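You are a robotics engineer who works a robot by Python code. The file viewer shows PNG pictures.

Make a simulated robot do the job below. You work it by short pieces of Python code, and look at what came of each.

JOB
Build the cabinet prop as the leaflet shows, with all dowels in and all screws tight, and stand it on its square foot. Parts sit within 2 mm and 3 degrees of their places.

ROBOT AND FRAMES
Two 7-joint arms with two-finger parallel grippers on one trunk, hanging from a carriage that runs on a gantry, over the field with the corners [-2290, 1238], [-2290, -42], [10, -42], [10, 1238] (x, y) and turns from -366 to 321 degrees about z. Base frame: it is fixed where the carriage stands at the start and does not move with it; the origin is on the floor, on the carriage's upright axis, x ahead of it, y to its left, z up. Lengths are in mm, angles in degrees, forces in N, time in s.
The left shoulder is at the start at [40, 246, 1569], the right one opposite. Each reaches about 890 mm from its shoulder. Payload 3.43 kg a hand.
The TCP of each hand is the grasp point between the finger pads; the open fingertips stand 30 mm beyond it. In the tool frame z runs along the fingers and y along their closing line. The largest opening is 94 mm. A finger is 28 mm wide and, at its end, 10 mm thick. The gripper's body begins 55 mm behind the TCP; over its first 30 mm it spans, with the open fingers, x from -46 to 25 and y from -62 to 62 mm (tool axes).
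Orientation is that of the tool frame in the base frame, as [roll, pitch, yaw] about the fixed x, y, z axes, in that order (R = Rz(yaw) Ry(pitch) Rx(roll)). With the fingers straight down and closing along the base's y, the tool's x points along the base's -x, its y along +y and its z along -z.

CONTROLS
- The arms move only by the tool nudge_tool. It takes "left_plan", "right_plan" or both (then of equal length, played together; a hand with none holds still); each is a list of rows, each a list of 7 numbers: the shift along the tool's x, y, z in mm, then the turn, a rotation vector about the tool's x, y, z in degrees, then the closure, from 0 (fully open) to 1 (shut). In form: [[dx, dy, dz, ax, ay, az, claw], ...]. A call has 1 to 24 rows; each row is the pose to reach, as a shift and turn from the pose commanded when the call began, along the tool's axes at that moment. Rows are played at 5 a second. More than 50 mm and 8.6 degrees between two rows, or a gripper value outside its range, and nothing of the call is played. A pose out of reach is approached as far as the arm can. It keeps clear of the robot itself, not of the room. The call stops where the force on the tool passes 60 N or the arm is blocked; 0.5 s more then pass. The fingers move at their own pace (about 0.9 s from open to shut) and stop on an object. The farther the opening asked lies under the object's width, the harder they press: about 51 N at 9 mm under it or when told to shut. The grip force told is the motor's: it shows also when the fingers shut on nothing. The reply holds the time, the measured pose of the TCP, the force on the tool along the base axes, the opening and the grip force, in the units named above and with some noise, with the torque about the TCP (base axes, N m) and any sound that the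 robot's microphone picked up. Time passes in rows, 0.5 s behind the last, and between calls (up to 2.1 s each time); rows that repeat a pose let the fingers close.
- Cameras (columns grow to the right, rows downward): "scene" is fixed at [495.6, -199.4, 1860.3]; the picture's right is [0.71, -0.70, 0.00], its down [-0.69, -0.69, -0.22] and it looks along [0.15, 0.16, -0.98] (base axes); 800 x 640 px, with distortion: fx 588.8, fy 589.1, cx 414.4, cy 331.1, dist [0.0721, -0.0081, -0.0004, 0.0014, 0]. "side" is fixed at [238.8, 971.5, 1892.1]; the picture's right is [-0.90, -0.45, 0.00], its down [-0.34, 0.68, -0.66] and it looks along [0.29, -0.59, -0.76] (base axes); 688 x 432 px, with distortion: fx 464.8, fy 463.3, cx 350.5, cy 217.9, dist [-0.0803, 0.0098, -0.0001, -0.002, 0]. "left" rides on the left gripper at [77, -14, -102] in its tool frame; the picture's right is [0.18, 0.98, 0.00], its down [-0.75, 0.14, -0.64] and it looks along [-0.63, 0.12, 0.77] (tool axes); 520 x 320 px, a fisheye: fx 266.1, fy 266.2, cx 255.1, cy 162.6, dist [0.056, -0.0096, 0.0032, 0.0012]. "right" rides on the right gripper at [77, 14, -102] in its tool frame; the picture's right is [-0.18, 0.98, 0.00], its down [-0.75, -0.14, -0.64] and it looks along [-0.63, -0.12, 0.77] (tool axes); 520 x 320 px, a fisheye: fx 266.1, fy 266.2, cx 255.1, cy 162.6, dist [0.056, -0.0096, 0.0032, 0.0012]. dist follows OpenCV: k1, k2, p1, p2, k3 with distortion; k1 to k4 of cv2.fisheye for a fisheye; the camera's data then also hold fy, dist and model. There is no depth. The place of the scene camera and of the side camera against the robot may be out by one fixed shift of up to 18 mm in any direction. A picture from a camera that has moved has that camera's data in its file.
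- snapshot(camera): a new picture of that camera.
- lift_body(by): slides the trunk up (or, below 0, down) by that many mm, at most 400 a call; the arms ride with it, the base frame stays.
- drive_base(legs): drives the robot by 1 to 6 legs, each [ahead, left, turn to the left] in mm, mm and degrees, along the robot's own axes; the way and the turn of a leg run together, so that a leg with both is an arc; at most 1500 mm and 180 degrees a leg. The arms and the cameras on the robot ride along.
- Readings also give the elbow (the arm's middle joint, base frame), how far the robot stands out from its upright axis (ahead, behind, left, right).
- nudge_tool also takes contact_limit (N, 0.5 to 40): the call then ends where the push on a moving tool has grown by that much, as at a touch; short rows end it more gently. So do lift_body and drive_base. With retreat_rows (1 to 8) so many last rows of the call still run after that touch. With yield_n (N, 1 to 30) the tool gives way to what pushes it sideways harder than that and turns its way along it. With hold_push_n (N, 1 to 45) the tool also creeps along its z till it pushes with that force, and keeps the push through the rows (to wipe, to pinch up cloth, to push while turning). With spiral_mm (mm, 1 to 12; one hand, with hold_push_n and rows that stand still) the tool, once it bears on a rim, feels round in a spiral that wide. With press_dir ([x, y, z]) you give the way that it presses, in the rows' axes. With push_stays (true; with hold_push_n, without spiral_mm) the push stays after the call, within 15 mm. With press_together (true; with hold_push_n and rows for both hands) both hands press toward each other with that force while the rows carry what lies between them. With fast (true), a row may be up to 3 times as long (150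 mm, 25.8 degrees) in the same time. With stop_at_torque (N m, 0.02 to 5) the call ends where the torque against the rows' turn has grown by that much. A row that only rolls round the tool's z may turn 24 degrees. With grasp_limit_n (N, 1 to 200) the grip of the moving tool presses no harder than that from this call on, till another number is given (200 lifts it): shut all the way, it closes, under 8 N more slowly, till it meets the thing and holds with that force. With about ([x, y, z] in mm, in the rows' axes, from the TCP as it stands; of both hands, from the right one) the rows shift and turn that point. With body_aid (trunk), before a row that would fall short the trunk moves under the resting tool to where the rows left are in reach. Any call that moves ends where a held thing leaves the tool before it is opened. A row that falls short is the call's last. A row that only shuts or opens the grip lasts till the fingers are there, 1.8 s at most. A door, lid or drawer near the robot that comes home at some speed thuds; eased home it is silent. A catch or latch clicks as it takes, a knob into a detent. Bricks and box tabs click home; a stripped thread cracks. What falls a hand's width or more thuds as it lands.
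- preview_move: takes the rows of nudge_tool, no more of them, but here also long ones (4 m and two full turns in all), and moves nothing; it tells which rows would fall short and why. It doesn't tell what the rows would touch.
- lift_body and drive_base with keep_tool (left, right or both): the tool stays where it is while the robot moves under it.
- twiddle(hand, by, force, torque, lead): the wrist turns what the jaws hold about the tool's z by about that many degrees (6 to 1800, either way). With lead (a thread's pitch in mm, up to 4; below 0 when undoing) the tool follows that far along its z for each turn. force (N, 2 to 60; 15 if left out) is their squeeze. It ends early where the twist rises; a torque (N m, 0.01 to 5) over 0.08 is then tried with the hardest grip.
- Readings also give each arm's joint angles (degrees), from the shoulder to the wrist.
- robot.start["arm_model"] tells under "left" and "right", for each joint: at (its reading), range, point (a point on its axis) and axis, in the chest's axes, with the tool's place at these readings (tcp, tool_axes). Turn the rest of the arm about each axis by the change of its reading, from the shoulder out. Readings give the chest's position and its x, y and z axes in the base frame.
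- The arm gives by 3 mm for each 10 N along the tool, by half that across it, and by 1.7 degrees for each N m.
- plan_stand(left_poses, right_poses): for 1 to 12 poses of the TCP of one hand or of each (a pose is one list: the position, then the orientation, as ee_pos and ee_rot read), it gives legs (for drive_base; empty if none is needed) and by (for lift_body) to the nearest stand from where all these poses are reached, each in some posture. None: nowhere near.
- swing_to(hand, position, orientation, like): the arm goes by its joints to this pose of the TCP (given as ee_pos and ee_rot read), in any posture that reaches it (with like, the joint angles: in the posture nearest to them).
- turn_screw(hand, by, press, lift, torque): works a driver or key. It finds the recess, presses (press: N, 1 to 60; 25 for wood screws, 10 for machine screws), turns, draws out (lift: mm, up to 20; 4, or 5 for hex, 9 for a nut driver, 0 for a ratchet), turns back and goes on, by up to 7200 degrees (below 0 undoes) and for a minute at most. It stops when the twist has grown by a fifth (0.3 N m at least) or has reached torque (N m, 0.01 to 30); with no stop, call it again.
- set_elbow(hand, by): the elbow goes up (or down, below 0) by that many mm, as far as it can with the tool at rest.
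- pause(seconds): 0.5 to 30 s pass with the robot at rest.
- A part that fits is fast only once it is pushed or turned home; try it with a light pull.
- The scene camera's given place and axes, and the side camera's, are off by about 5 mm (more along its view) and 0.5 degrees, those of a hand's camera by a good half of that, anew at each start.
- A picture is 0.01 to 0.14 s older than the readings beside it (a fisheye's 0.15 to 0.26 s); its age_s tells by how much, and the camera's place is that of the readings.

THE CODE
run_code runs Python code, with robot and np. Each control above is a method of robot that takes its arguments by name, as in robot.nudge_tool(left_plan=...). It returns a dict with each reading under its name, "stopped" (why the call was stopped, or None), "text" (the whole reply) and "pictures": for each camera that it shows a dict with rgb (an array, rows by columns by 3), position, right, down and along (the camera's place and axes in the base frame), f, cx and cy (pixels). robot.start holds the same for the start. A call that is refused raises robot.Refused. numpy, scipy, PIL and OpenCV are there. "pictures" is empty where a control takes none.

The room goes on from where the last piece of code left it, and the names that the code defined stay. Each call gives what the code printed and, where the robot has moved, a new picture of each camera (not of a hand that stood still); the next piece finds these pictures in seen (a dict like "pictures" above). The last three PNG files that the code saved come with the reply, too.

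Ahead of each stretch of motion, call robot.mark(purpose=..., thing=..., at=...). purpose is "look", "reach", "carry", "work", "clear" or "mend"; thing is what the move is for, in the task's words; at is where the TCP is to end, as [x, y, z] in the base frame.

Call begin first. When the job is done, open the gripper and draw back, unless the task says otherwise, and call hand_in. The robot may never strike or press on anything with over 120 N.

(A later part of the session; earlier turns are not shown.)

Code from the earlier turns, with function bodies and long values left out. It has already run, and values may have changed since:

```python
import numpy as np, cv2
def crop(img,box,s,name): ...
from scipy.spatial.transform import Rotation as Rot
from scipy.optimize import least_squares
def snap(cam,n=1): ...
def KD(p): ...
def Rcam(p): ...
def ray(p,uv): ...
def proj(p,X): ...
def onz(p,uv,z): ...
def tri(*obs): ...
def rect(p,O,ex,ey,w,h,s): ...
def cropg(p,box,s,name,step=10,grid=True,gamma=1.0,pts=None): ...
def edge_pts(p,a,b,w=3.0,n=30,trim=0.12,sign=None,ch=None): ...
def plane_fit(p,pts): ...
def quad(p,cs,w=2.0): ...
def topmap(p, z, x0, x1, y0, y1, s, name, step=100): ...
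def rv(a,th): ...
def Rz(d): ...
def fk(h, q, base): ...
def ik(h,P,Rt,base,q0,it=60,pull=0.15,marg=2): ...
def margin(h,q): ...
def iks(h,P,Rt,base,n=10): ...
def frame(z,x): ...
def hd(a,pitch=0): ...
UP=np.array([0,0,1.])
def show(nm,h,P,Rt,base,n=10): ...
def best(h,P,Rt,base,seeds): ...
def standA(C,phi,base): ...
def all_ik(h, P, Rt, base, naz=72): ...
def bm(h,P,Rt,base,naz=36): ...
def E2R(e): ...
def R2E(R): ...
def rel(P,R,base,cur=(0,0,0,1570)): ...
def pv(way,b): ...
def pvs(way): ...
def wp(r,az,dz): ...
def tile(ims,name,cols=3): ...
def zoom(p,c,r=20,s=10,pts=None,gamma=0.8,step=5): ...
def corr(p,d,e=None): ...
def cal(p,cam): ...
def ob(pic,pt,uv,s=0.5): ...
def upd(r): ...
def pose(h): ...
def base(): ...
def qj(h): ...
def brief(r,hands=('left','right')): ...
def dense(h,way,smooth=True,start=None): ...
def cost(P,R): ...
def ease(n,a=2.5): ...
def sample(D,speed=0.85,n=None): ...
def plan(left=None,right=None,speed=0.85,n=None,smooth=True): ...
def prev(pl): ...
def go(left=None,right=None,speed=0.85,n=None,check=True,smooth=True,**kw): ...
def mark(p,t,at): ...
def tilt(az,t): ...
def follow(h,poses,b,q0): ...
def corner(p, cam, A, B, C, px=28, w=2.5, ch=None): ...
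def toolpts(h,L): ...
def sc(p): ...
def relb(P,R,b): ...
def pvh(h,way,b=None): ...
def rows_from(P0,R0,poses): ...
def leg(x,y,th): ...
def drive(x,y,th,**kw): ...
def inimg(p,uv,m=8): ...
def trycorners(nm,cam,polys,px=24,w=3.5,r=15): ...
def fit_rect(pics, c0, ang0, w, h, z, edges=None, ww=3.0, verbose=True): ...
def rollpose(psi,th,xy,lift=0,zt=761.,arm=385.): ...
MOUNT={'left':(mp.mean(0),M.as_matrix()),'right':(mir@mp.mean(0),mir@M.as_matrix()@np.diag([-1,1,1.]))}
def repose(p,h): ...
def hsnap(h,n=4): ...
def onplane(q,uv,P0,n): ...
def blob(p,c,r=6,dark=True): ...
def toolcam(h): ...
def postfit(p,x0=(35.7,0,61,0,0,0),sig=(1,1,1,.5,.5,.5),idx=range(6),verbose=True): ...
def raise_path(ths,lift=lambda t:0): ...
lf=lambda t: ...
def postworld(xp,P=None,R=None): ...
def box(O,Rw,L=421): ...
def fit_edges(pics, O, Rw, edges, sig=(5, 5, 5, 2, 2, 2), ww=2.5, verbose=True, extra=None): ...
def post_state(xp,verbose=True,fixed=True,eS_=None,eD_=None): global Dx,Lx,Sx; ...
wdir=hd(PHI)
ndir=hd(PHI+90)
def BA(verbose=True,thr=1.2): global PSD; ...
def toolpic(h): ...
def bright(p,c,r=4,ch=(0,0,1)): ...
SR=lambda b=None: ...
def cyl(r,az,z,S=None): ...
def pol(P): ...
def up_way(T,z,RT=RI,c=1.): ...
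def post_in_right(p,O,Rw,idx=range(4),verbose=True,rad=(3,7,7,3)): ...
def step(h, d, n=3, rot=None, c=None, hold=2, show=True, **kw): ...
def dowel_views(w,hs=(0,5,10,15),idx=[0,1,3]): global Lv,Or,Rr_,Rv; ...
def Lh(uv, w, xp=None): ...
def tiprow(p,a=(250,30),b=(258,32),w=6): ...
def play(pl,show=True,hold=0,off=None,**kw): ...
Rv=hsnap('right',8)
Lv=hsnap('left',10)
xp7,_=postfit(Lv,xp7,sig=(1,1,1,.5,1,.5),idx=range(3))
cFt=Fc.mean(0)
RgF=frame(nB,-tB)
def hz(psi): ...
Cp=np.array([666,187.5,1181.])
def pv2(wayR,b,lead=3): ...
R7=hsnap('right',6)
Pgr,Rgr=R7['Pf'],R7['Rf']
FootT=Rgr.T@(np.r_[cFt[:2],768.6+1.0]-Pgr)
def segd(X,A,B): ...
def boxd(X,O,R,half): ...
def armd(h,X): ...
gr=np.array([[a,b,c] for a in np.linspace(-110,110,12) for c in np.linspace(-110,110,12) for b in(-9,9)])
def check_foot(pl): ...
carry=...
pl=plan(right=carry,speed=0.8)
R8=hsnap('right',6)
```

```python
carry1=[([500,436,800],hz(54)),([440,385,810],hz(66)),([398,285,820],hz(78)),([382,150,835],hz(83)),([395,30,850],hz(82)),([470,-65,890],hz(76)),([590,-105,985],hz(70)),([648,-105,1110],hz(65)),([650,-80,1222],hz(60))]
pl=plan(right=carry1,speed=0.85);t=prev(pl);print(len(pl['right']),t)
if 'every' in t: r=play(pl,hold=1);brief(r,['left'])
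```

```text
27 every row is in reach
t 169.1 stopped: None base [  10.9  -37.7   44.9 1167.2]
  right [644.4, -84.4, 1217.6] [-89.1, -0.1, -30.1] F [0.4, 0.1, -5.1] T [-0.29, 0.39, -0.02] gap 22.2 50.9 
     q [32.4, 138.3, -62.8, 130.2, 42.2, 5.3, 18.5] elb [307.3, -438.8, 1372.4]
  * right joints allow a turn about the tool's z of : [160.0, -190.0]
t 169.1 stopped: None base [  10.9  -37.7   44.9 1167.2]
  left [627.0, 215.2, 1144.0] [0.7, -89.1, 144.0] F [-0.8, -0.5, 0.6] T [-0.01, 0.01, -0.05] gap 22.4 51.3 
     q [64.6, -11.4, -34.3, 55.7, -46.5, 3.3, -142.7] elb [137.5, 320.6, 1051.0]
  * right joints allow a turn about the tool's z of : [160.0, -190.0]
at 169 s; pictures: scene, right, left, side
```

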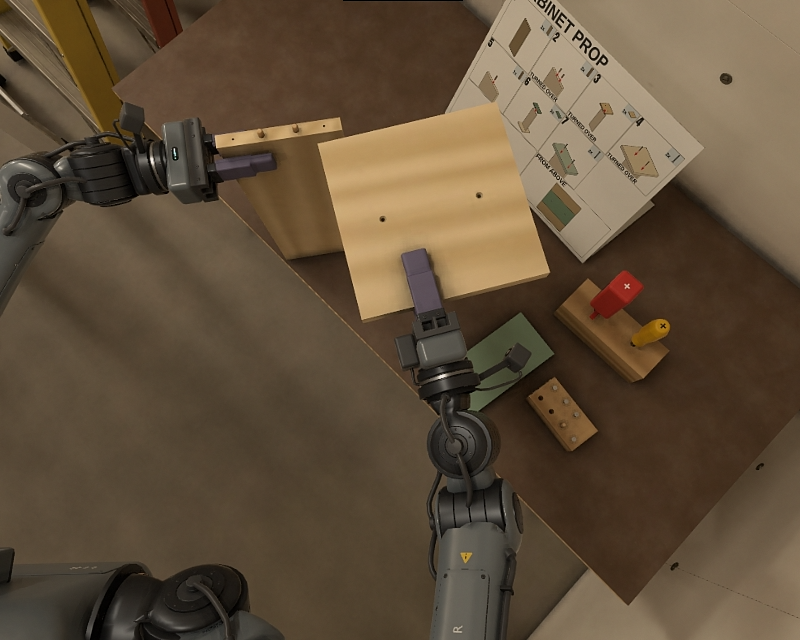

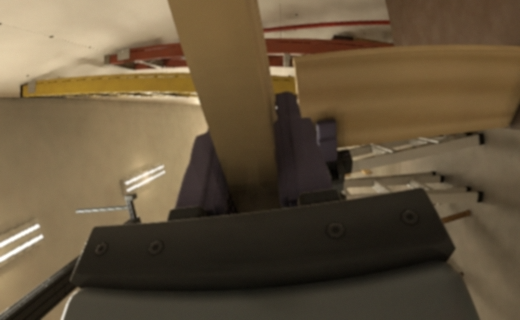

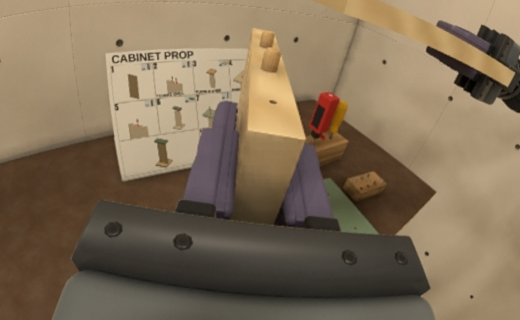

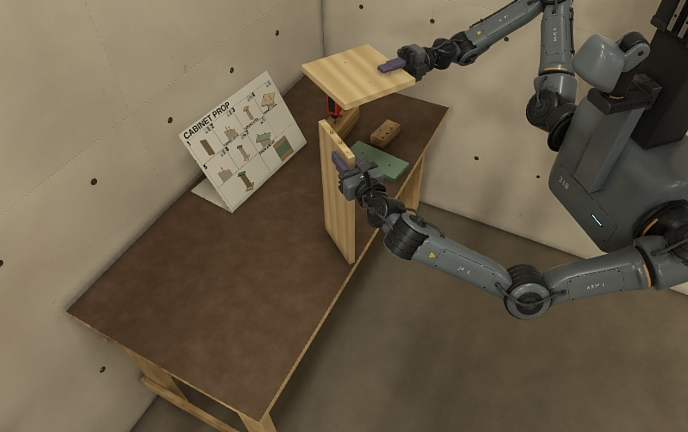

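```python
S8=snap('scene',12);D8=snap('side',12);L16=hsnap('left',8);R9=hsnap('right',8)
xp8,_=postfit(L16,xp7,sig=(.5,.5,.5,.3,.5,.3),idx=range(3));Oh,Rh_=postworld(xp8,L16['Pf'],L16['Rf']);print(Oh)
pil=[blob(S8,c,3) for c in [(233,139),(324,125.5)]];pil=[blob(S8,c,3) for c in pil];print(pil)
ZP=1181.0
Xp=onz(sc(S8),pil,ZP);Cs=Xp.mean(0);d=Xp[1]-Xp[0];PHs=np.degrees(np.arctan2(d[1],d[0]));print('post by scene',Cs,PHs,np.linalg.norm(d))
# foot frame: x along holes (tool x), y down, z away from the hand; origin in the middle of the board
Of=R9['Pf']+R9['Rf']@FootT;Rf=R9['Rf'].copy()
h_=110.2
def FE(a,b,y=-9): return ((a[0],y,a[1]),(b[0],y,b[1]))
eFS=[FE((-100,h_),(100,h_)),FE((h_,-100),(h_,100)),FE((-h_,-100),(-h_,100)),FE((0,-h_),(100,-h_)),FE((-100,-h_),(-60,-h_))]
eFD=[FE((-100,h_),(100,h_)),FE((h_,-100),(h_,100)),FE((-h_,0),(-h_,100),9)]
eFL=[FE((-h_,-100),(-h_,100),9)]
O1,R1_=fit_edges([('scene',S8),('side',D8)],Of,Rf,[eFS,eFD],ww=3.5)
print('in tool',R9['Rf'].T@(O1-R9['Pf']),np.degrees(Rot.from_matrix(R9['Rf'].T@R1_).as_rotvec()),'normal',np.degrees(R1_[:2,1]))
fh=[blob(S8,c,5) for c in [(382.3,218.7),(478.7,195.3)]];X=onplane(sc(S8),fh,O1-9*R1_[:,1],R1_[:,1]);print((X-O1)@R1_)
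Bx=lambda O,R:np.array([O+R@[a,b,c] for a in(-h_,h_) for b in(-9,9) for c in(-h_,h_)])
tile([cropg(S8,(300,90,570,335),3,None,gamma=.8,pts=proj(sc(S8),Bx(O1,R1_)),step=20),cropg(D8,(295,35,435,120),5.5,None,gamma=.8,pts=proj(cal(D8,'side'),Bx(O1,R1_))),cropg(L16,(300,0,520,110),3.5,None,gamma=.8,pts=proj(cal(L16,'left'),Bx(O1,R1_)),step=20),cropg(S8,(205,105,355,165),5.5,None,gamma=.8,pts=pil)],'a.png',2)
```

```text
post in tool [37.99 -0.46 46.81  0.15 -0.28 -0.01] res [[-0.1, -0.1], [-0.0, -0.0], [0.0, 0.0], [-2.8, 2.0], [-1.5, 2.1], [0.2, -5.0]]
[ 664.95  188.7  1182.61]
[array([232.5, 138.5]), array([323.5, 125.5])]
post by scene [ 664.75  187.49 1181.  ] -35.35565546030384 115.760551718017
edge fit [ 0.44 -0.95 -1.05 -0.02  0.27 -0.23] [(-0.02, 0.07), (-0.02, 0.08), (0.05, 0.1), (-0.06, 0.07), (-0.01, 0.11), (0.09, 0.03), (-0.04, 0.06), (-0.04, 0.07)]
in tool [36.05  1.46 79.22] [-0.15  0.24  0.22] normal [0.26 0.72]
[[-58.65  -9.     0.09]
 [ 57.26  -9.     0.47]]
at 169 s; pictures: a.png
```

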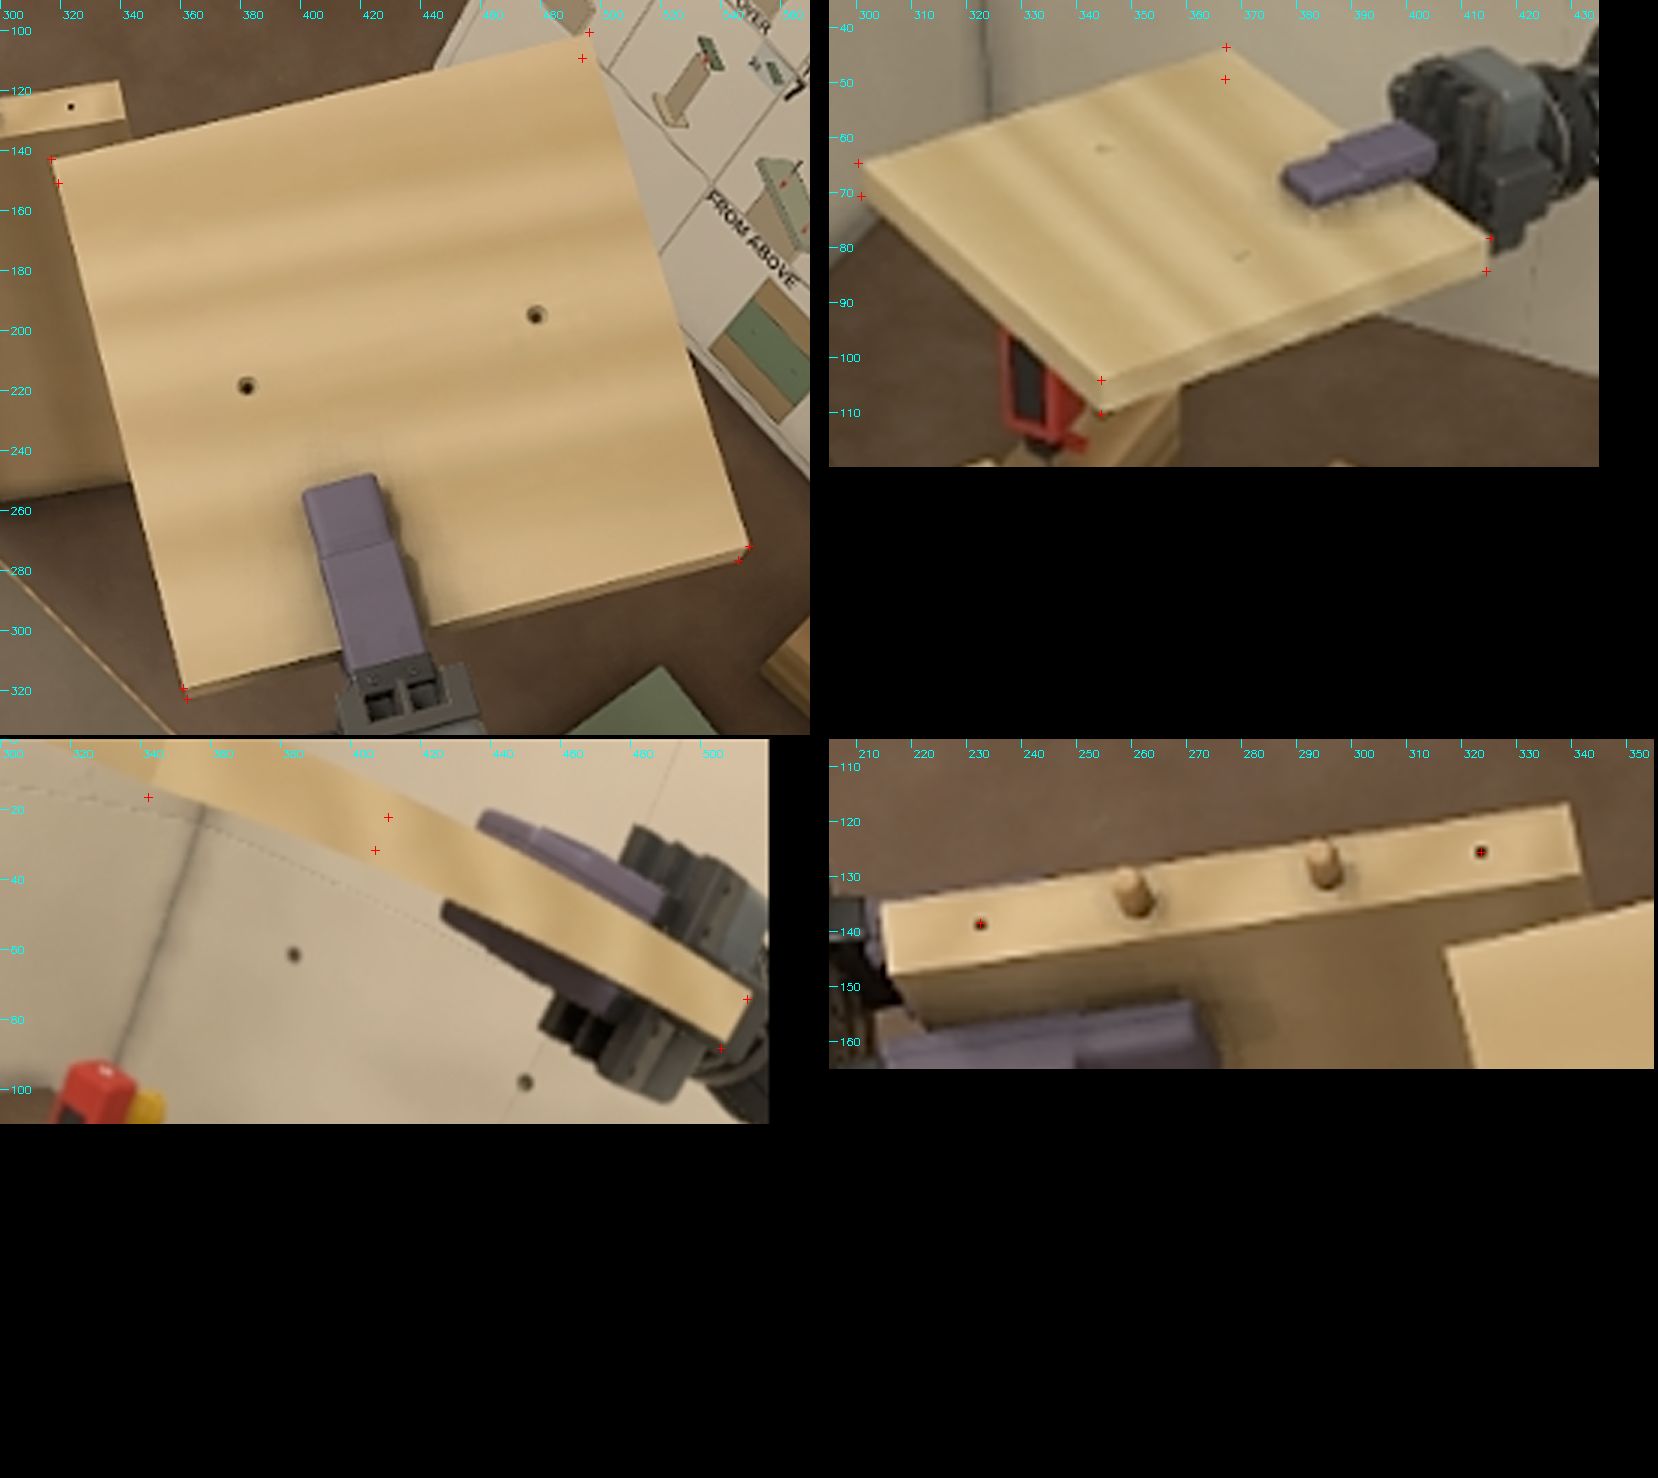

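```python
xr,CR=fit_rect([('scene',S8)],Cs,PHs,160.2,17.9,ZP,edges=[{0:(.05,.8),1:(.15,.85),2:(.03,.97),3:(.15,.85)}],ww=2)
Cs=np.r_[xr[:2],ZP];PHs=xr[2];wdir=hd(PHs);ndir=hd(PHs+90)
FT=R9['Rf'].T@(O1-R9['Pf']);FR=R9['Rf'].T@R1_
RFt=frame(ndir,wdir)
def foot_target(hgap): R=RFt@FR.T;return Cs+[0,0,hgap+9]-R@FT,R
Pt,Rt=foot_target(17);print(Pt)
way=[([640,0,1228],hz(57)),(Pt-45*ndir+14*wdir+[0,0,12],Rt),(Pt,Rt)]
pl=plan(right=way,speed=0.55);t=prev(pl);print(len(pl['right']),t);check_foot(pl)
```

```text
fit [664.55 187.24 -35.15] [(0, 0, 0.12, 0.12), (0, 1, -0.1, 0.18), (0, 2, 0.11, 0.15), (0, 3, -0.13, 0.13)]
[ 589.65  142.91 1208.11]
11 every row is in reach
[ 644.  -74. 1220.] post 43  Larm 79  table 449  hw 399  drv 260
[ 644.  -52. 1223.] post 36  Larm 73  table 453  hw 403  drv 268
[ 642.  -25. 1227.] post 36  Larm 67  table 457  hw 407  drv 280
[ 640.    1. 1228.] post 36  Larm 62  table 458  hw 409  drv 291
[ 628.   26. 1227.] post 35  Larm 58  table 457  hw 411  drv 306
[ 610.   46. 1226.] post 34  Larm 57  table 456  hw 413  drv 323
[ 591.   65. 1224.] post 32  Larm 45  table 454  hw 415  drv 341
[ 577.   88. 1221.] post 30  Larm 29  table 452  hw 418  drv 359
[ 577.  114. 1217.] post 25  Larm 19  table 447  hw 422  drv 371
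[ 585.  134. 1211.] post 19  Larm 12  table 441  hw 423  drv 375
[ 590.  143. 1208.] post 16  Larm 9  table 438  hw 424  drv 377
at 169 s; pictures: scene, side
```

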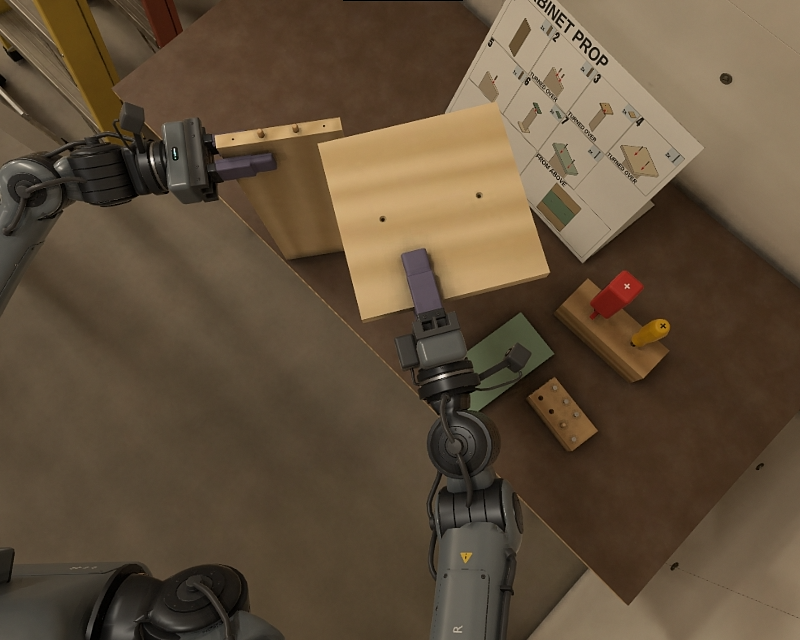

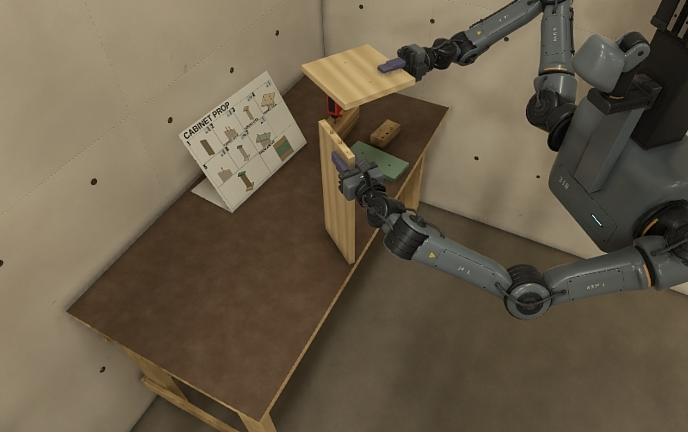

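```python
Pt,Rt=foot_target(19)
way=[([640,0,1228],hz(57)),(Pt-45*ndir+18*wdir+[0,0,12],Rt),(Pt,Rt)]
r=go(right=way,speed=0.55,hold=2);brief(r,['left'])
```

```text
t 171.9 stopped: None base [  10.9  -37.7   44.9 1167.1]
  right [589.8, 143.5, 1207.2] [-89.8, -0.3, -34.8] F [0.2, -0.2, -5.2] T [-0.23, 0.41, 0.01] gap 22.2 50.7 
     q [-7.3, 126.4, 0.5, 135.7, 15.3, -40.8, 24.9] elb [445.5, -338.5, 1361.3]
  * left_mean force : [0.06, 0.05, 1.48]
  * right_mean force : [0.37, 0.48, -5.83]
  * right joints allow a turn about the tool's z of : [150.0, -200.0]
t 171.9 stopped: None base [  10.9  -37.7   44.9 1167.1]
  left [627.1, 215.3, 1144.0] [1.7, -89.1, 143.1] F [-0.4, 0.5, 0.9] T [-0.01, -0.1, -0.03] gap 22.4 51.2 
     q [64.6, -11.4, -34.3, 55.7, -46.5, 3.3, -142.7] elb [137.5, 320.6, 1051.0]
  * left_mean force : [0.06, 0.05, 1.48]
  * right_mean force : [0.37, 0.48, -5.83]
  * right joints allow a turn about the tool's z of : [150.0, -200.0]
at 172 s; pictures: scene, right, side
```

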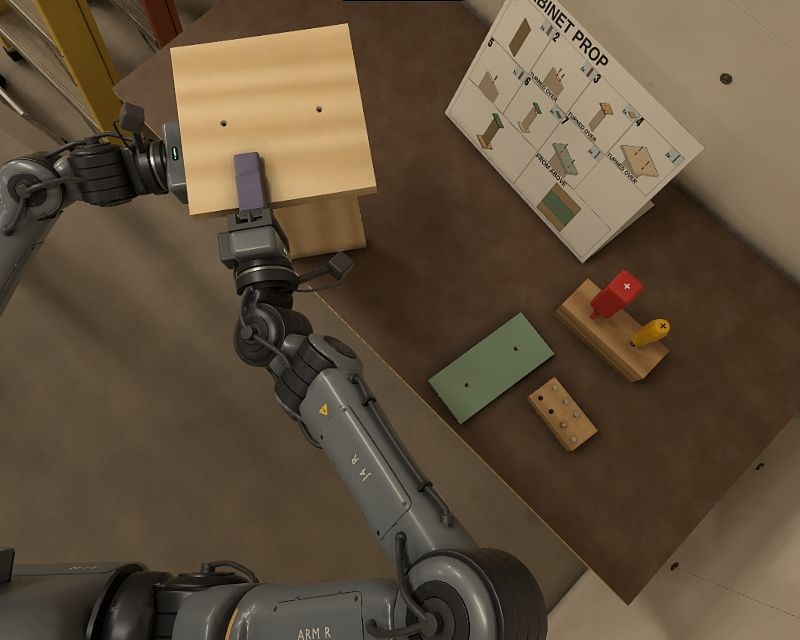

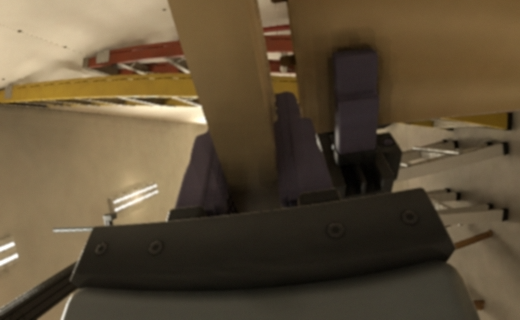

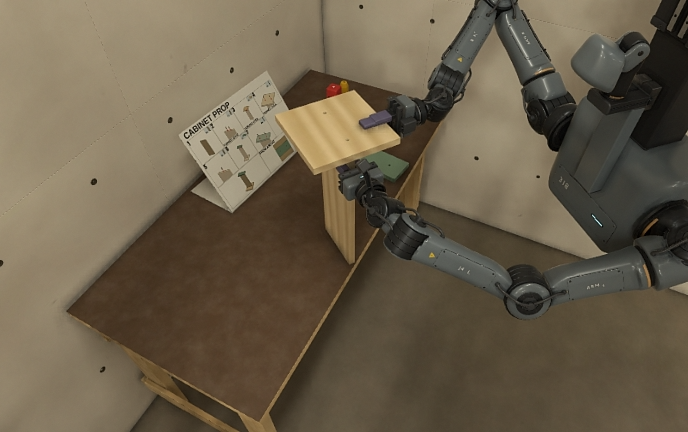

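```python
def Lrel(p,xp=None):
    # left picture posed relative to the post's reference pose
    xp=xp8 if xp is None else xp
    Rpw=frame(wdir,UP);Rt_=Rpw@Rot.from_rotvec(np.radians(xp[3:])).as_matrix().T;Pt_=Cs-Rt_@xp[:3]
    t,Rm=MOUNT['left'];q=dict(p);q['position']=Pt_+Rt_@t;q['right'],q['down'],q['along']=(Rt_@Rm).T;return q
eFS=[FE((-100,h_),(100,h_)),FE((h_,-100),(h_,100)),FE((-h_,-40),(-h_,100)),FE((0,-h_),(100,-h_))]
eFD=[FE((-100,h_),(100,h_)),FE((h_,-100),(h_,40)),FE((-h_,20),(-h_,100),9)]
def foot_state(O=None,R=None,eL=None,eS=None,draw=True):
    global Sv,Dv,Lv,Rv
    Sv=snap('scene',10);Dv=snap('side',8);Lv=hsnap('left',8);Rv=hsnap('right',8)
    if O is None: O=Rv['Pf']+Rv['Rf']@FT;R=Rv['Rf']@FR
    O,R=fit_edges([('scene',Sv),('side',Dv)],O,R,[eS or eFS,eFD],sig=(3,3,2,.3,.3,1),ww=3)
    if eL: O,R=fit_edges([('scene',Sv),('side',Dv),('left',Lrel(Lv))],O,R,[eS or eFS,eFD,eL],sig=(3,3,2,.3,.3,1),ww=12)
    e=O-Cs;print('foot-post: w %.2f n %.2f gap %.2f  yaw %.2f  tilt(rise toward +w %.2f, +n %.2f)'%(e@wdir,e@ndir,e[2]-9,np.degrees(np.arctan2(R[1,0],R[0,0]))-PHs,np.degrees(R[2,0]),np.degrees(R[2,2])))
    if draw:
        ln=[O+R@[-h_,y,z] for y in(-9,9) for z in np.linspace(-40,40,9)]
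        dw=[Cs+w*wdir+[0,0,h] for w in(-22,22,-80) for h in(0,9.3)];ho=[O+R@[w,9,0] for w in(-22,22,-80)]
        tile([cropg(Lv,(0,0,520,260),1.6,None,gamma=.8,pts=proj(cal(Lrel(Lv),'left'),ln),step=40),cropg(Rv,(230,0,330,80),8,None,gamma=.5,pts=proj(cal(Rv,'right'),dw+ho))],'a.png',2)
    return O,R
O1,R1_=foot_state()
```

```text
edge fit [-0.05 -0.52  1.09 -0.01 -0.    0.  ] [(-0.02, 0.08), (-0.03, 0.09), (0.06, 0.1), (-0.05, 0.15), (0.07, 0.03), (-0.02, 0.06), (-0.03, 0.05)]
foot-post: w -0.23 n 0.21 gap 17.55  yaw 0.16  tilt(rise toward +w 0.09, +n 0.02)
at 172 s; pictures: a.png
```

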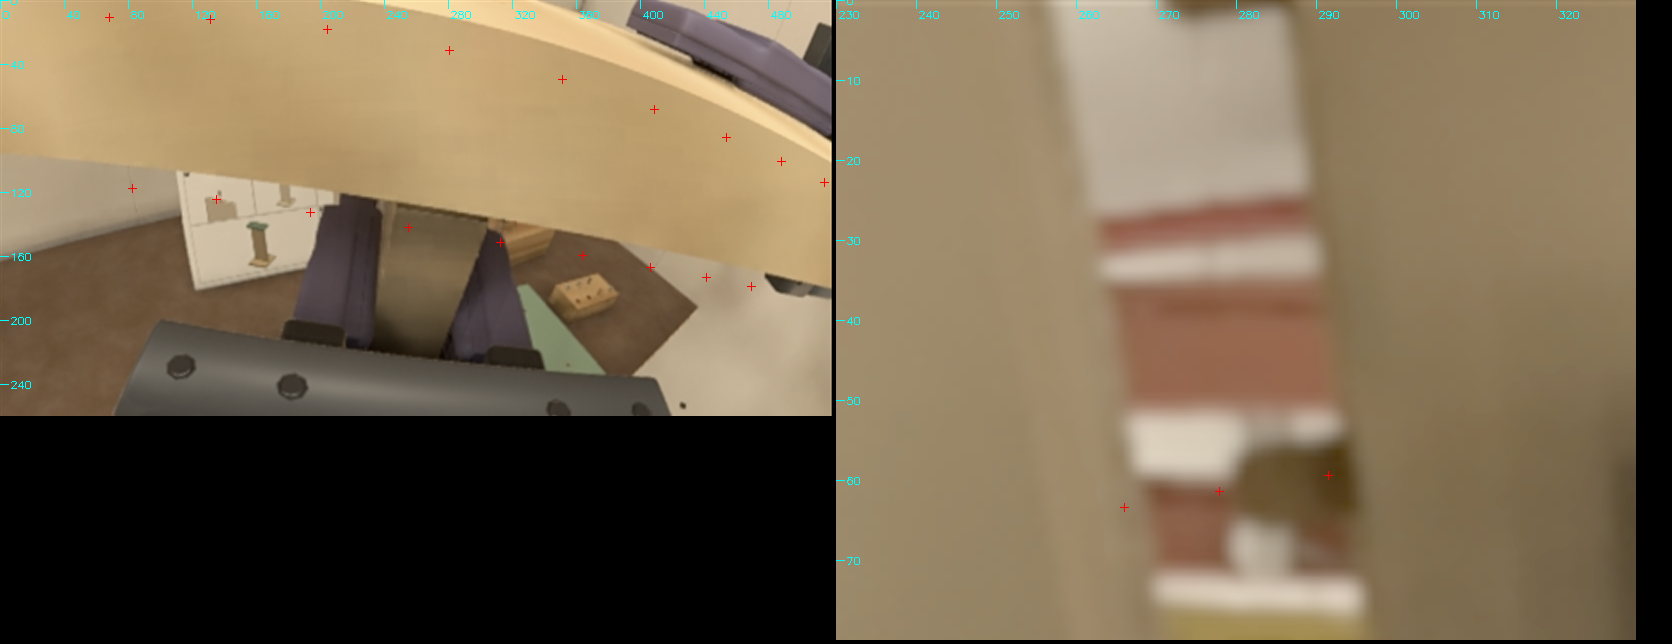

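```python
def Lfoot(Lv,wface=-h_):
    # heights of the foot's near face edges over the post's end, from the left camera
    q=cal(Lrel(Lv),'left');g=Lv['flt'].mean(2);b=Lv['flt'][...,2];out=[]
    return q
q=cal(Lrel(Lv),'left')
lo=np.vstack([edge_pts(Lv,a,b,4,n=8,trim=0) for a,b in [((20,98),(100,106)),((350,144),(390,151)),((420,157),(470,166))]])
up=np.vstack([edge_pts(Lv,a,b,4,n=8,trim=0,sign=-1) for a,b in [((250,3),(300,14)),((320,18),(370,33)),((390,40),(440,59))]])
def Lsolve(lo,up,q,T=18.0):
    def res(x):
        o=[]
        for pts,dz in((lo,0),(up,T)):
            X=onplane(q,pts,Cs+x[0]*wdir,wdir)-Cs;o.append(X[:,2]-(x[1]+dz+np.radians(x[2])*(X@ndir)))
        return np.concatenate(o)
    s=least_squares(res,[-110,19,0],loss='soft_l1',f_scale=.1);return s.x,np.abs(s.fun).max()
print('face w, gap, tilt',Lsolve(lo,up,q))
for wf in(-110,-111): print(wf,(onplane(q,lo,Cs+wf*wdir,wdir)-Cs)[:,2].round(1)[::4],(onplane(q,up,Cs+wf*wdir,wdir)-Cs)[:,2].round(1)[::4])
qr=cal(Rv,'right')
e1=edge_pts(Rv,(287,3),(289,22),3,n=8,trim=0);e2=edge_pts(Rv,(258,3),(261.5,22),3,n=8,trim=0)
zt_=onplane(qr,e1,Cs+9*ndir,ndir)[:,2];zu=onplane(qr,e2,Cs+110*ndir,ndir)[:,2];print(zt_.mean(),zu.mean(),zu.mean()-zt_.mean(),qr['position'])
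cropg(Lv,(0,0,520,200),2.5,'a.png',pts=np.r_[lo,up],step=20)
```

```text
face w, gap, tilt (array([-110.2 ,   20.05,   -0.03]), np.float64(0.5474247611206771))
-110 [20.  19.9 19.9 19.9 19.9 20. ] [38. 38. 38. 38. 38. 38.]
-111 [20.6 20.5 20.5 20.5 20.5 20.6] [38.1 38.1 38.1 38.1 38.1 38.1]
1178.7471591938363 1198.5548005618657 19.807641368029408 [ 595.53   20.3  1194.31]
at 172 s; pictures: a.png
```

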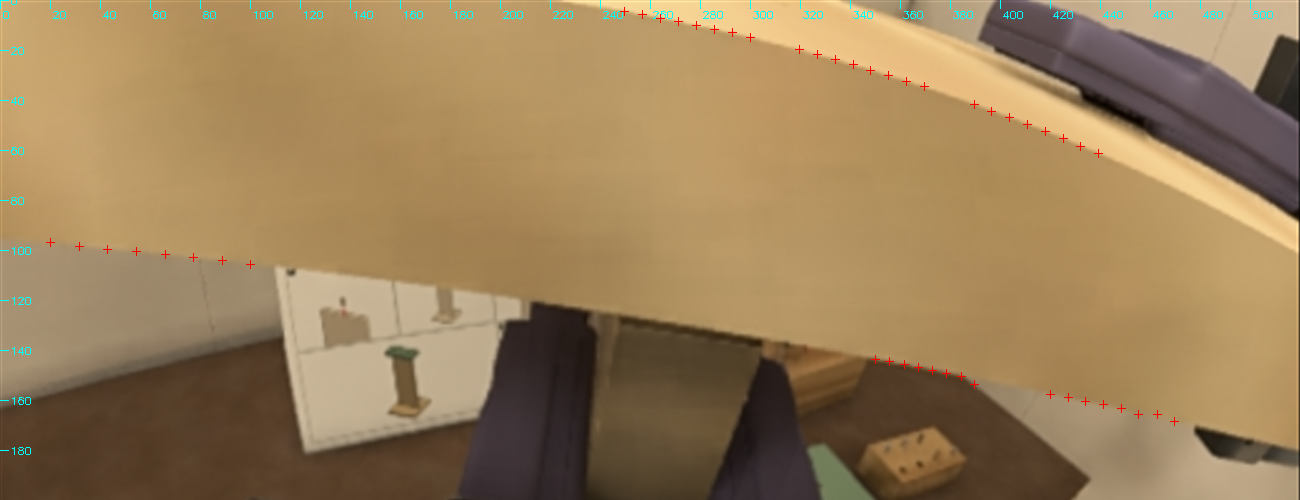

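```python
def foot_xy(Sv,gap,size=220.0,c0=None,edges=None):
    x,C=fit_rect([('scene',Sv)],Cs if c0 is None else c0,PHs,size,size,ZP+gap+18,edges=[edges or {0:(.5,.95),1:(.05,.95),2:(.05,.95),3:(.05,.65)}],ww=2.5)
    e=np.r_[x[:2],0]-Cs;print('foot-post w %.2f n %.2f yaw %.2f'%(e@wdir,e@ndir,x[2]-PHs));return e@wdir,e@ndir,x[2]-PHs
ew,en,ey=foot_xy(Sv,19.9);ew,en,ey=foot_xy(Sv,19.9,219.4)
```

```text
fit [663.92 186.07 -34.93] [(0, 0, -0.22, 0.16), (0, 1, -0.24, 0.12), (0, 2, -0.18, 0.12), (0, 3, -0.34, 0.15)]
foot-post w 0.15 n -1.32 yaw 0.21
fit [663.92 186.08 -34.96] [(0, 0, 0.09, 0.15), (0, 1, 0.1, 0.1), (0, 2, 0.05, 0.12), (0, 3, -0.03, 0.1)]
foot-post w 0.15 n -1.31 yaw 0.18
at 172 s; pictures: none, as the robot has not moved
```

```python
def gap_now(g0):
    global Lv,Sv,Rv
    Lv=hsnap('left',8);Sv=snap('scene',10);Rv=hsnap('right',6);q=cal(Lrel(Lv),'left')
    def ep(dz,ns,sign=None,w=8):
        out=[]
        for a,b in ns:
            uv=proj(q,[Cs-110.1*wdir+n*ndir+[0,0,g0+dz] for n in(a,b)]);out.append(edge_pts(Lv,uv[0],uv[1],w,n=8,trim=0,sign=sign))
        return np.vstack(out)
    for it in range(2):
        up=ep(18,[(8,0),(0,-8),(-8,-16),(-16,-24)],sign=-1,w=14 if it==0 else 4)
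        X=onplane(q,up,Cs-110.1*wdir,wdir)-Cs;g0=np.median(X[:,2])-18
    lo=ep(0,[(36,28),(28,20),(-24,-32),(-32,-40)],w=6)
    s=Lsolve(lo,up,q);print('upper-edge gap %.2f; face w, gap, tilt'%g0,s)
    return g0,np.r_[lo,up]
r=step('right',-0.15*wdir+1.3*ndir+[0,0,-8.3],rot=[0,0,-0.15],n=4)
gp,pts=gap_now(11.6);ew,en,ey=foot_xy(Sv,gp,219.5)
tile([cropg(Lv,(0,0,520,260),1.6,None,gamma=.8,pts=pts,step=40),cropg(Rv,(230,0,330,80),8,None,gamma=.5)],'a.png',2)
```

```text
t 173.1 stopped: None base [  10.9  -37.6   44.9 1167.1]
  right [591.0, 144.6, 1201.3] [-89.8, -0.3, -34.8] F [0.1, 0.4, -5.0] T [-0.27, 0.42, 0.0] gap 22.2 51.1 
     q [-9.1, 125.7, 0.8, 135.7, 17.0, -41.4, 22.8] elb [447.6, -339.1, 1358.4]
  * left_mean force : [-0.22, 0.46, 1.48]
  * right_mean force : [-0.23, -0.09, -5.94]
  * right joints allow a turn about the tool's z of : [160.0, -200.0]
upper-edge gap 11.39; face w, gap, tilt (array([-110.82,   11.65,    0.09]), np.float64(0.6021928135594816))
fit [664.61 187.84 -35.03] [(0, 0, 0.12, 0.16), (0, 1, 0.08, 0.14), (0, 2, 0.14, 0.13), (0, 3, 0.15, 0.15)]
foot-post w -0.30 n 0.52 yaw 0.12
at 173 s; pictures: scene, right, side, a.png
```

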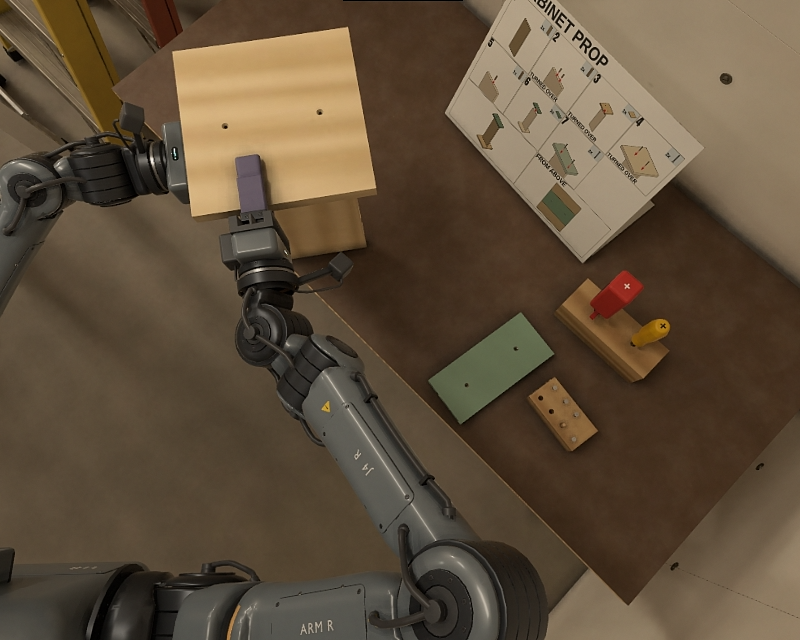

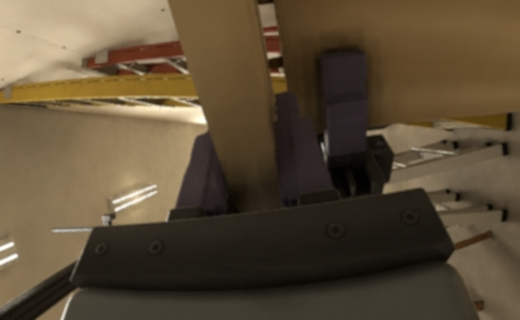

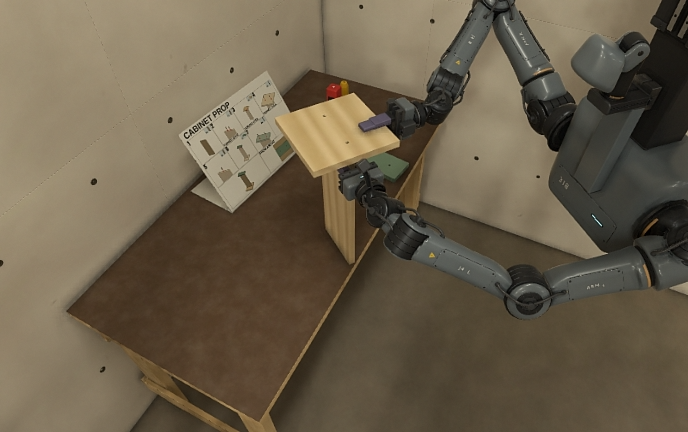

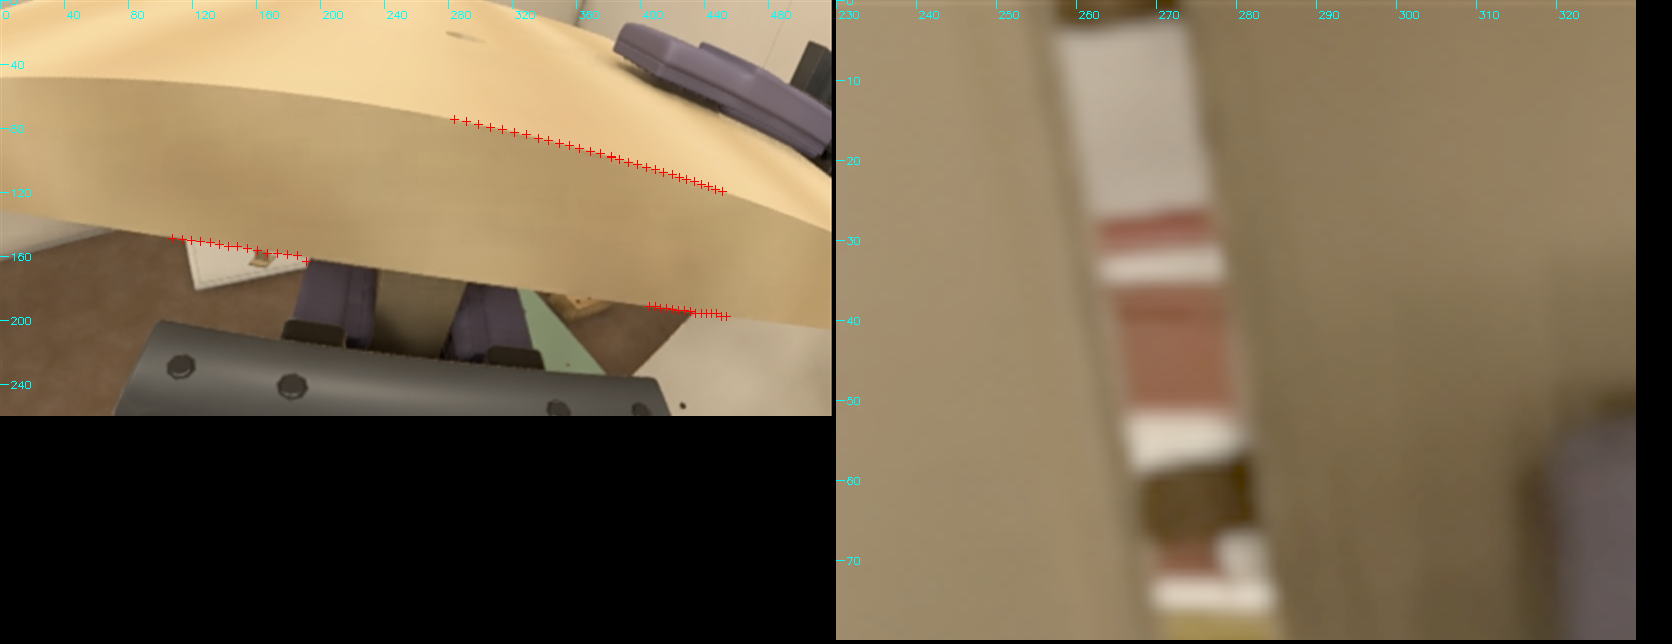

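```python
mark('carry','square foot',pose('right')[0]+[0,0,-6])
r=step('right',0.45*wdir-0.4*ndir+[0,0,-5.0],rot=-0.8*wdir+0.3*ndir,n=6,hold=2);brief(r,['left'])
gp,pts=gap_now(8.5);ew,en,ey=foot_xy(Sv,gp,219.5)
tile([cropg(Lv,(0,0,520,260),1.6,None,gamma=.8,pts=pts,step=40),cropg(Rv,(230,0,330,80),8,None,gamma=.5)],'a.png',2)
```

```text
t 174.8 stopped: None base [  10.9  -37.7   44.9 1167.1]
  right [591.7, 142.3, 1197.2] [-89.8, -0.3, -34.8] F [-0.2, -0.8, -0.5] T [-0.06, 0.09, 0.0] gap 22.2 50.9 
     q [-9.6, 125.3, 0.8, 135.8, 17.4, -41.6, 22.2] elb [451.0, -335.2, 1354.2]
  * left_mean force : [-0.46, 0.52, 0.67]
  * right_mean force : [0.18, -0.09, -1.44]
  * right joints allow a turn about the tool's z of : [160.0, -200.0]
t 174.8 stopped: None base [  10.9  -37.7   44.9 1167.1]
  left [627.1, 215.4, 1144.0] [3.8, -88.9, 141.2] F [-0.8, 0.1, 0.3] T [-0.08, -0.01, 0.1] gap 22.4 50.6 
     q [64.5, -11.4, -34.2, 55.8, -46.5, 3.2, -142.6] elb [141.3, 320.4, 1049.8]
  * left_mean force : [-0.46, 0.52, 0.67]
  * right_mean force : [0.18, -0.09, -1.44]
  * right joints allow a turn about the tool's z of : [160.0, -200.0]
upper-edge gap 8.07; face w, gap, tilt (array([-110.52,    8.28,    0.24]), np.float64(1.3578909806549948))
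fit [664.5  187.09 -35.1 ] [(0, 0, -0.06, 0.17), (0, 1, 0.13, 0.15), (0, 2, -0.05, 0.18), (0, 3, 0.13, 0.1)]
foot-post w 0.04 n -0.16 yaw 0.05
at 175 s; pictures: scene, right, left, side, a.png
```

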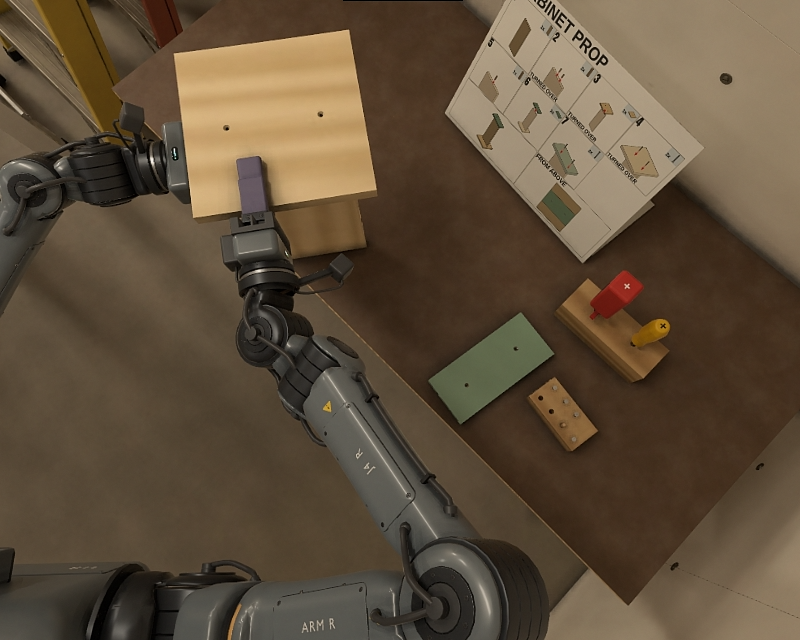

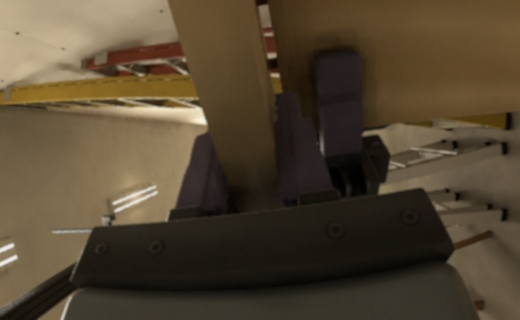

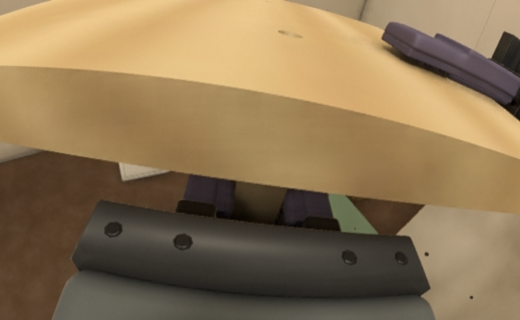

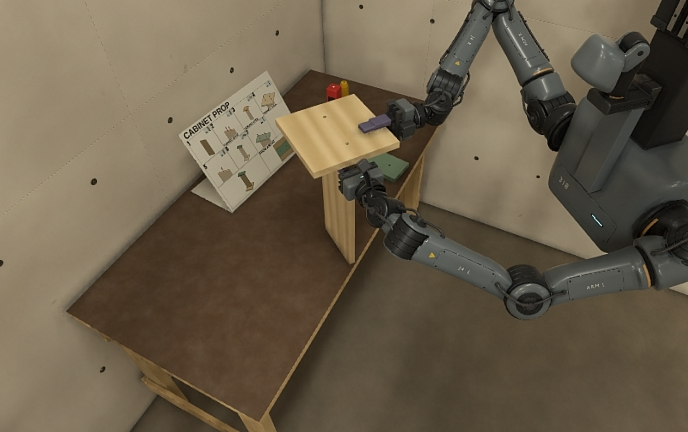

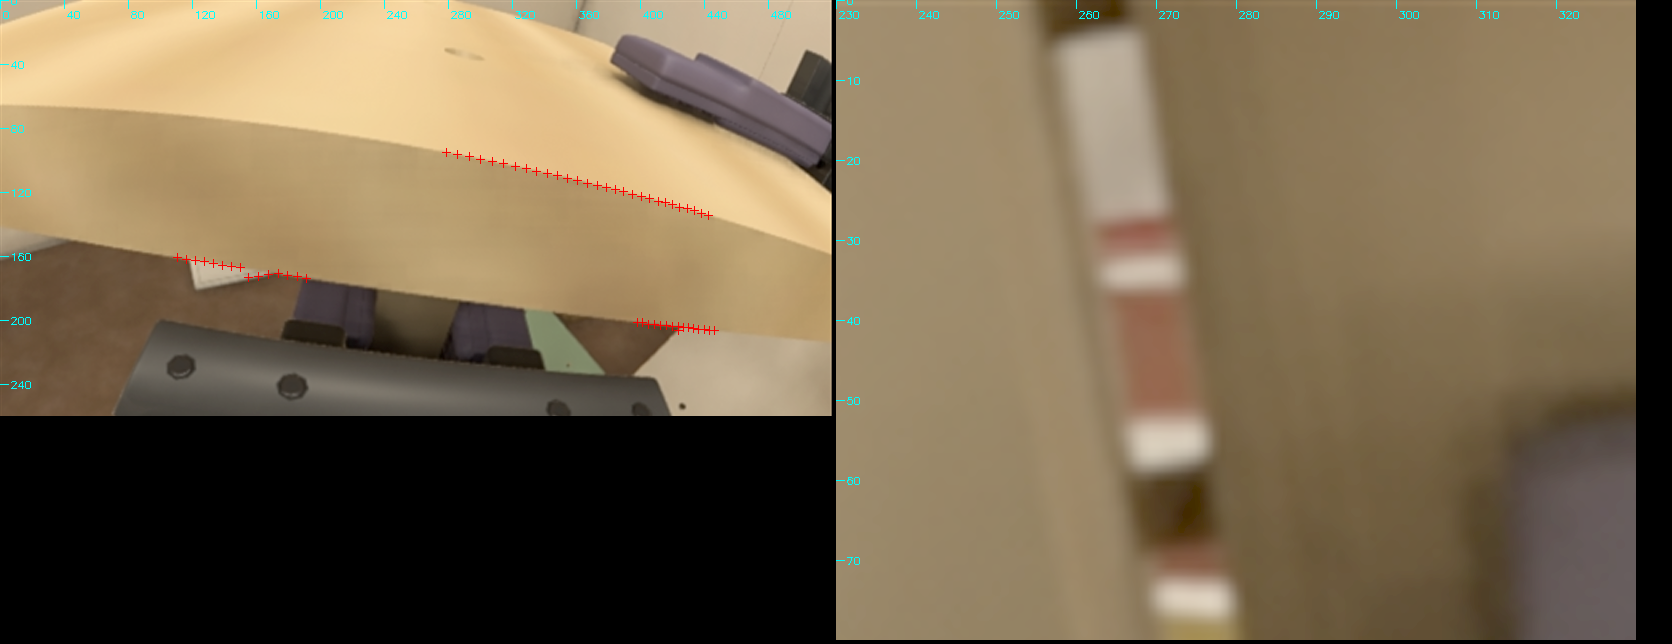

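```python
mark('work','square foot',pose('right')[0]+[0,0,-4])
r=step('right',[0,0,-5.5],rot=-1.4*wdir+0.6*ndir,n=7,hold=2);brief(r,['left'])
gp,pts=gap_now(6.5);ew,en,ey=foot_xy(Sv,gp,219.5)
tile([cropg(Lv,(0,0,520,260),1.6,None,gamma=.8,pts=pts,step=40),cropg(Rv,(230,0,330,80),8,None,gamma=.5)],'a.png',2)
```

```text
t 176.7 stopped: None base [  10.9  -37.6   44.9 1166.7]
  right [591.0, 145.3, 1196.4] [-90.1, -0.2, -34.9] F [0.2, -1.5, 6.1] T [0.21, -0.32, 0.03] gap 22.2 51.0 
     q [-9.9, 125.3, 0.9, 135.8, 17.2, -41.7, 22.3] elb [453.4, -332.2, 1356.1]
  * left_mean force : [-0.29, 1.45, -0.04]
  * right_mean force : [-0.52, -1.14, 5.13]
  * right joints allow a turn about the tool's z of : [150.0, -200.0]
t 176.7 stopped: None base [  10.9  -37.6   44.9 1166.7]
  left [628.9, 215.3, 1143.1] [9.4, -89.0, 135.6] F [-0.3, 1.0, 0.2] T [-0.07, 0.06, 0.02] gap 22.4 50.9 
     q [64.5, -11.4, -34.2, 55.8, -46.5, 3.2, -142.6] elb [141.3, 320.4, 1049.8]
  * left_mean force : [-0.29, 1.45, -0.04]
  * right_mean force : [-0.52, -1.14, 5.13]
  * right joints allow a turn about the tool's z of : [150.0, -200.0]
upper-edge gap 6.47; face w, gap, tilt (array([-110.63,    6.75,    0.23]), np.float64(1.353021210099155))
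fit [665.03 187.9  -35.06] [(0, 0, 0.03, 0.14), (0, 1, 0.15, 0.13), (0, 2, 0.01, 0.15), (0, 3, 0.11, 0.1)]
foot-post w 0.01 n 0.82 yaw 0.08
at 177 s; pictures: scene, left, side, a.png
```

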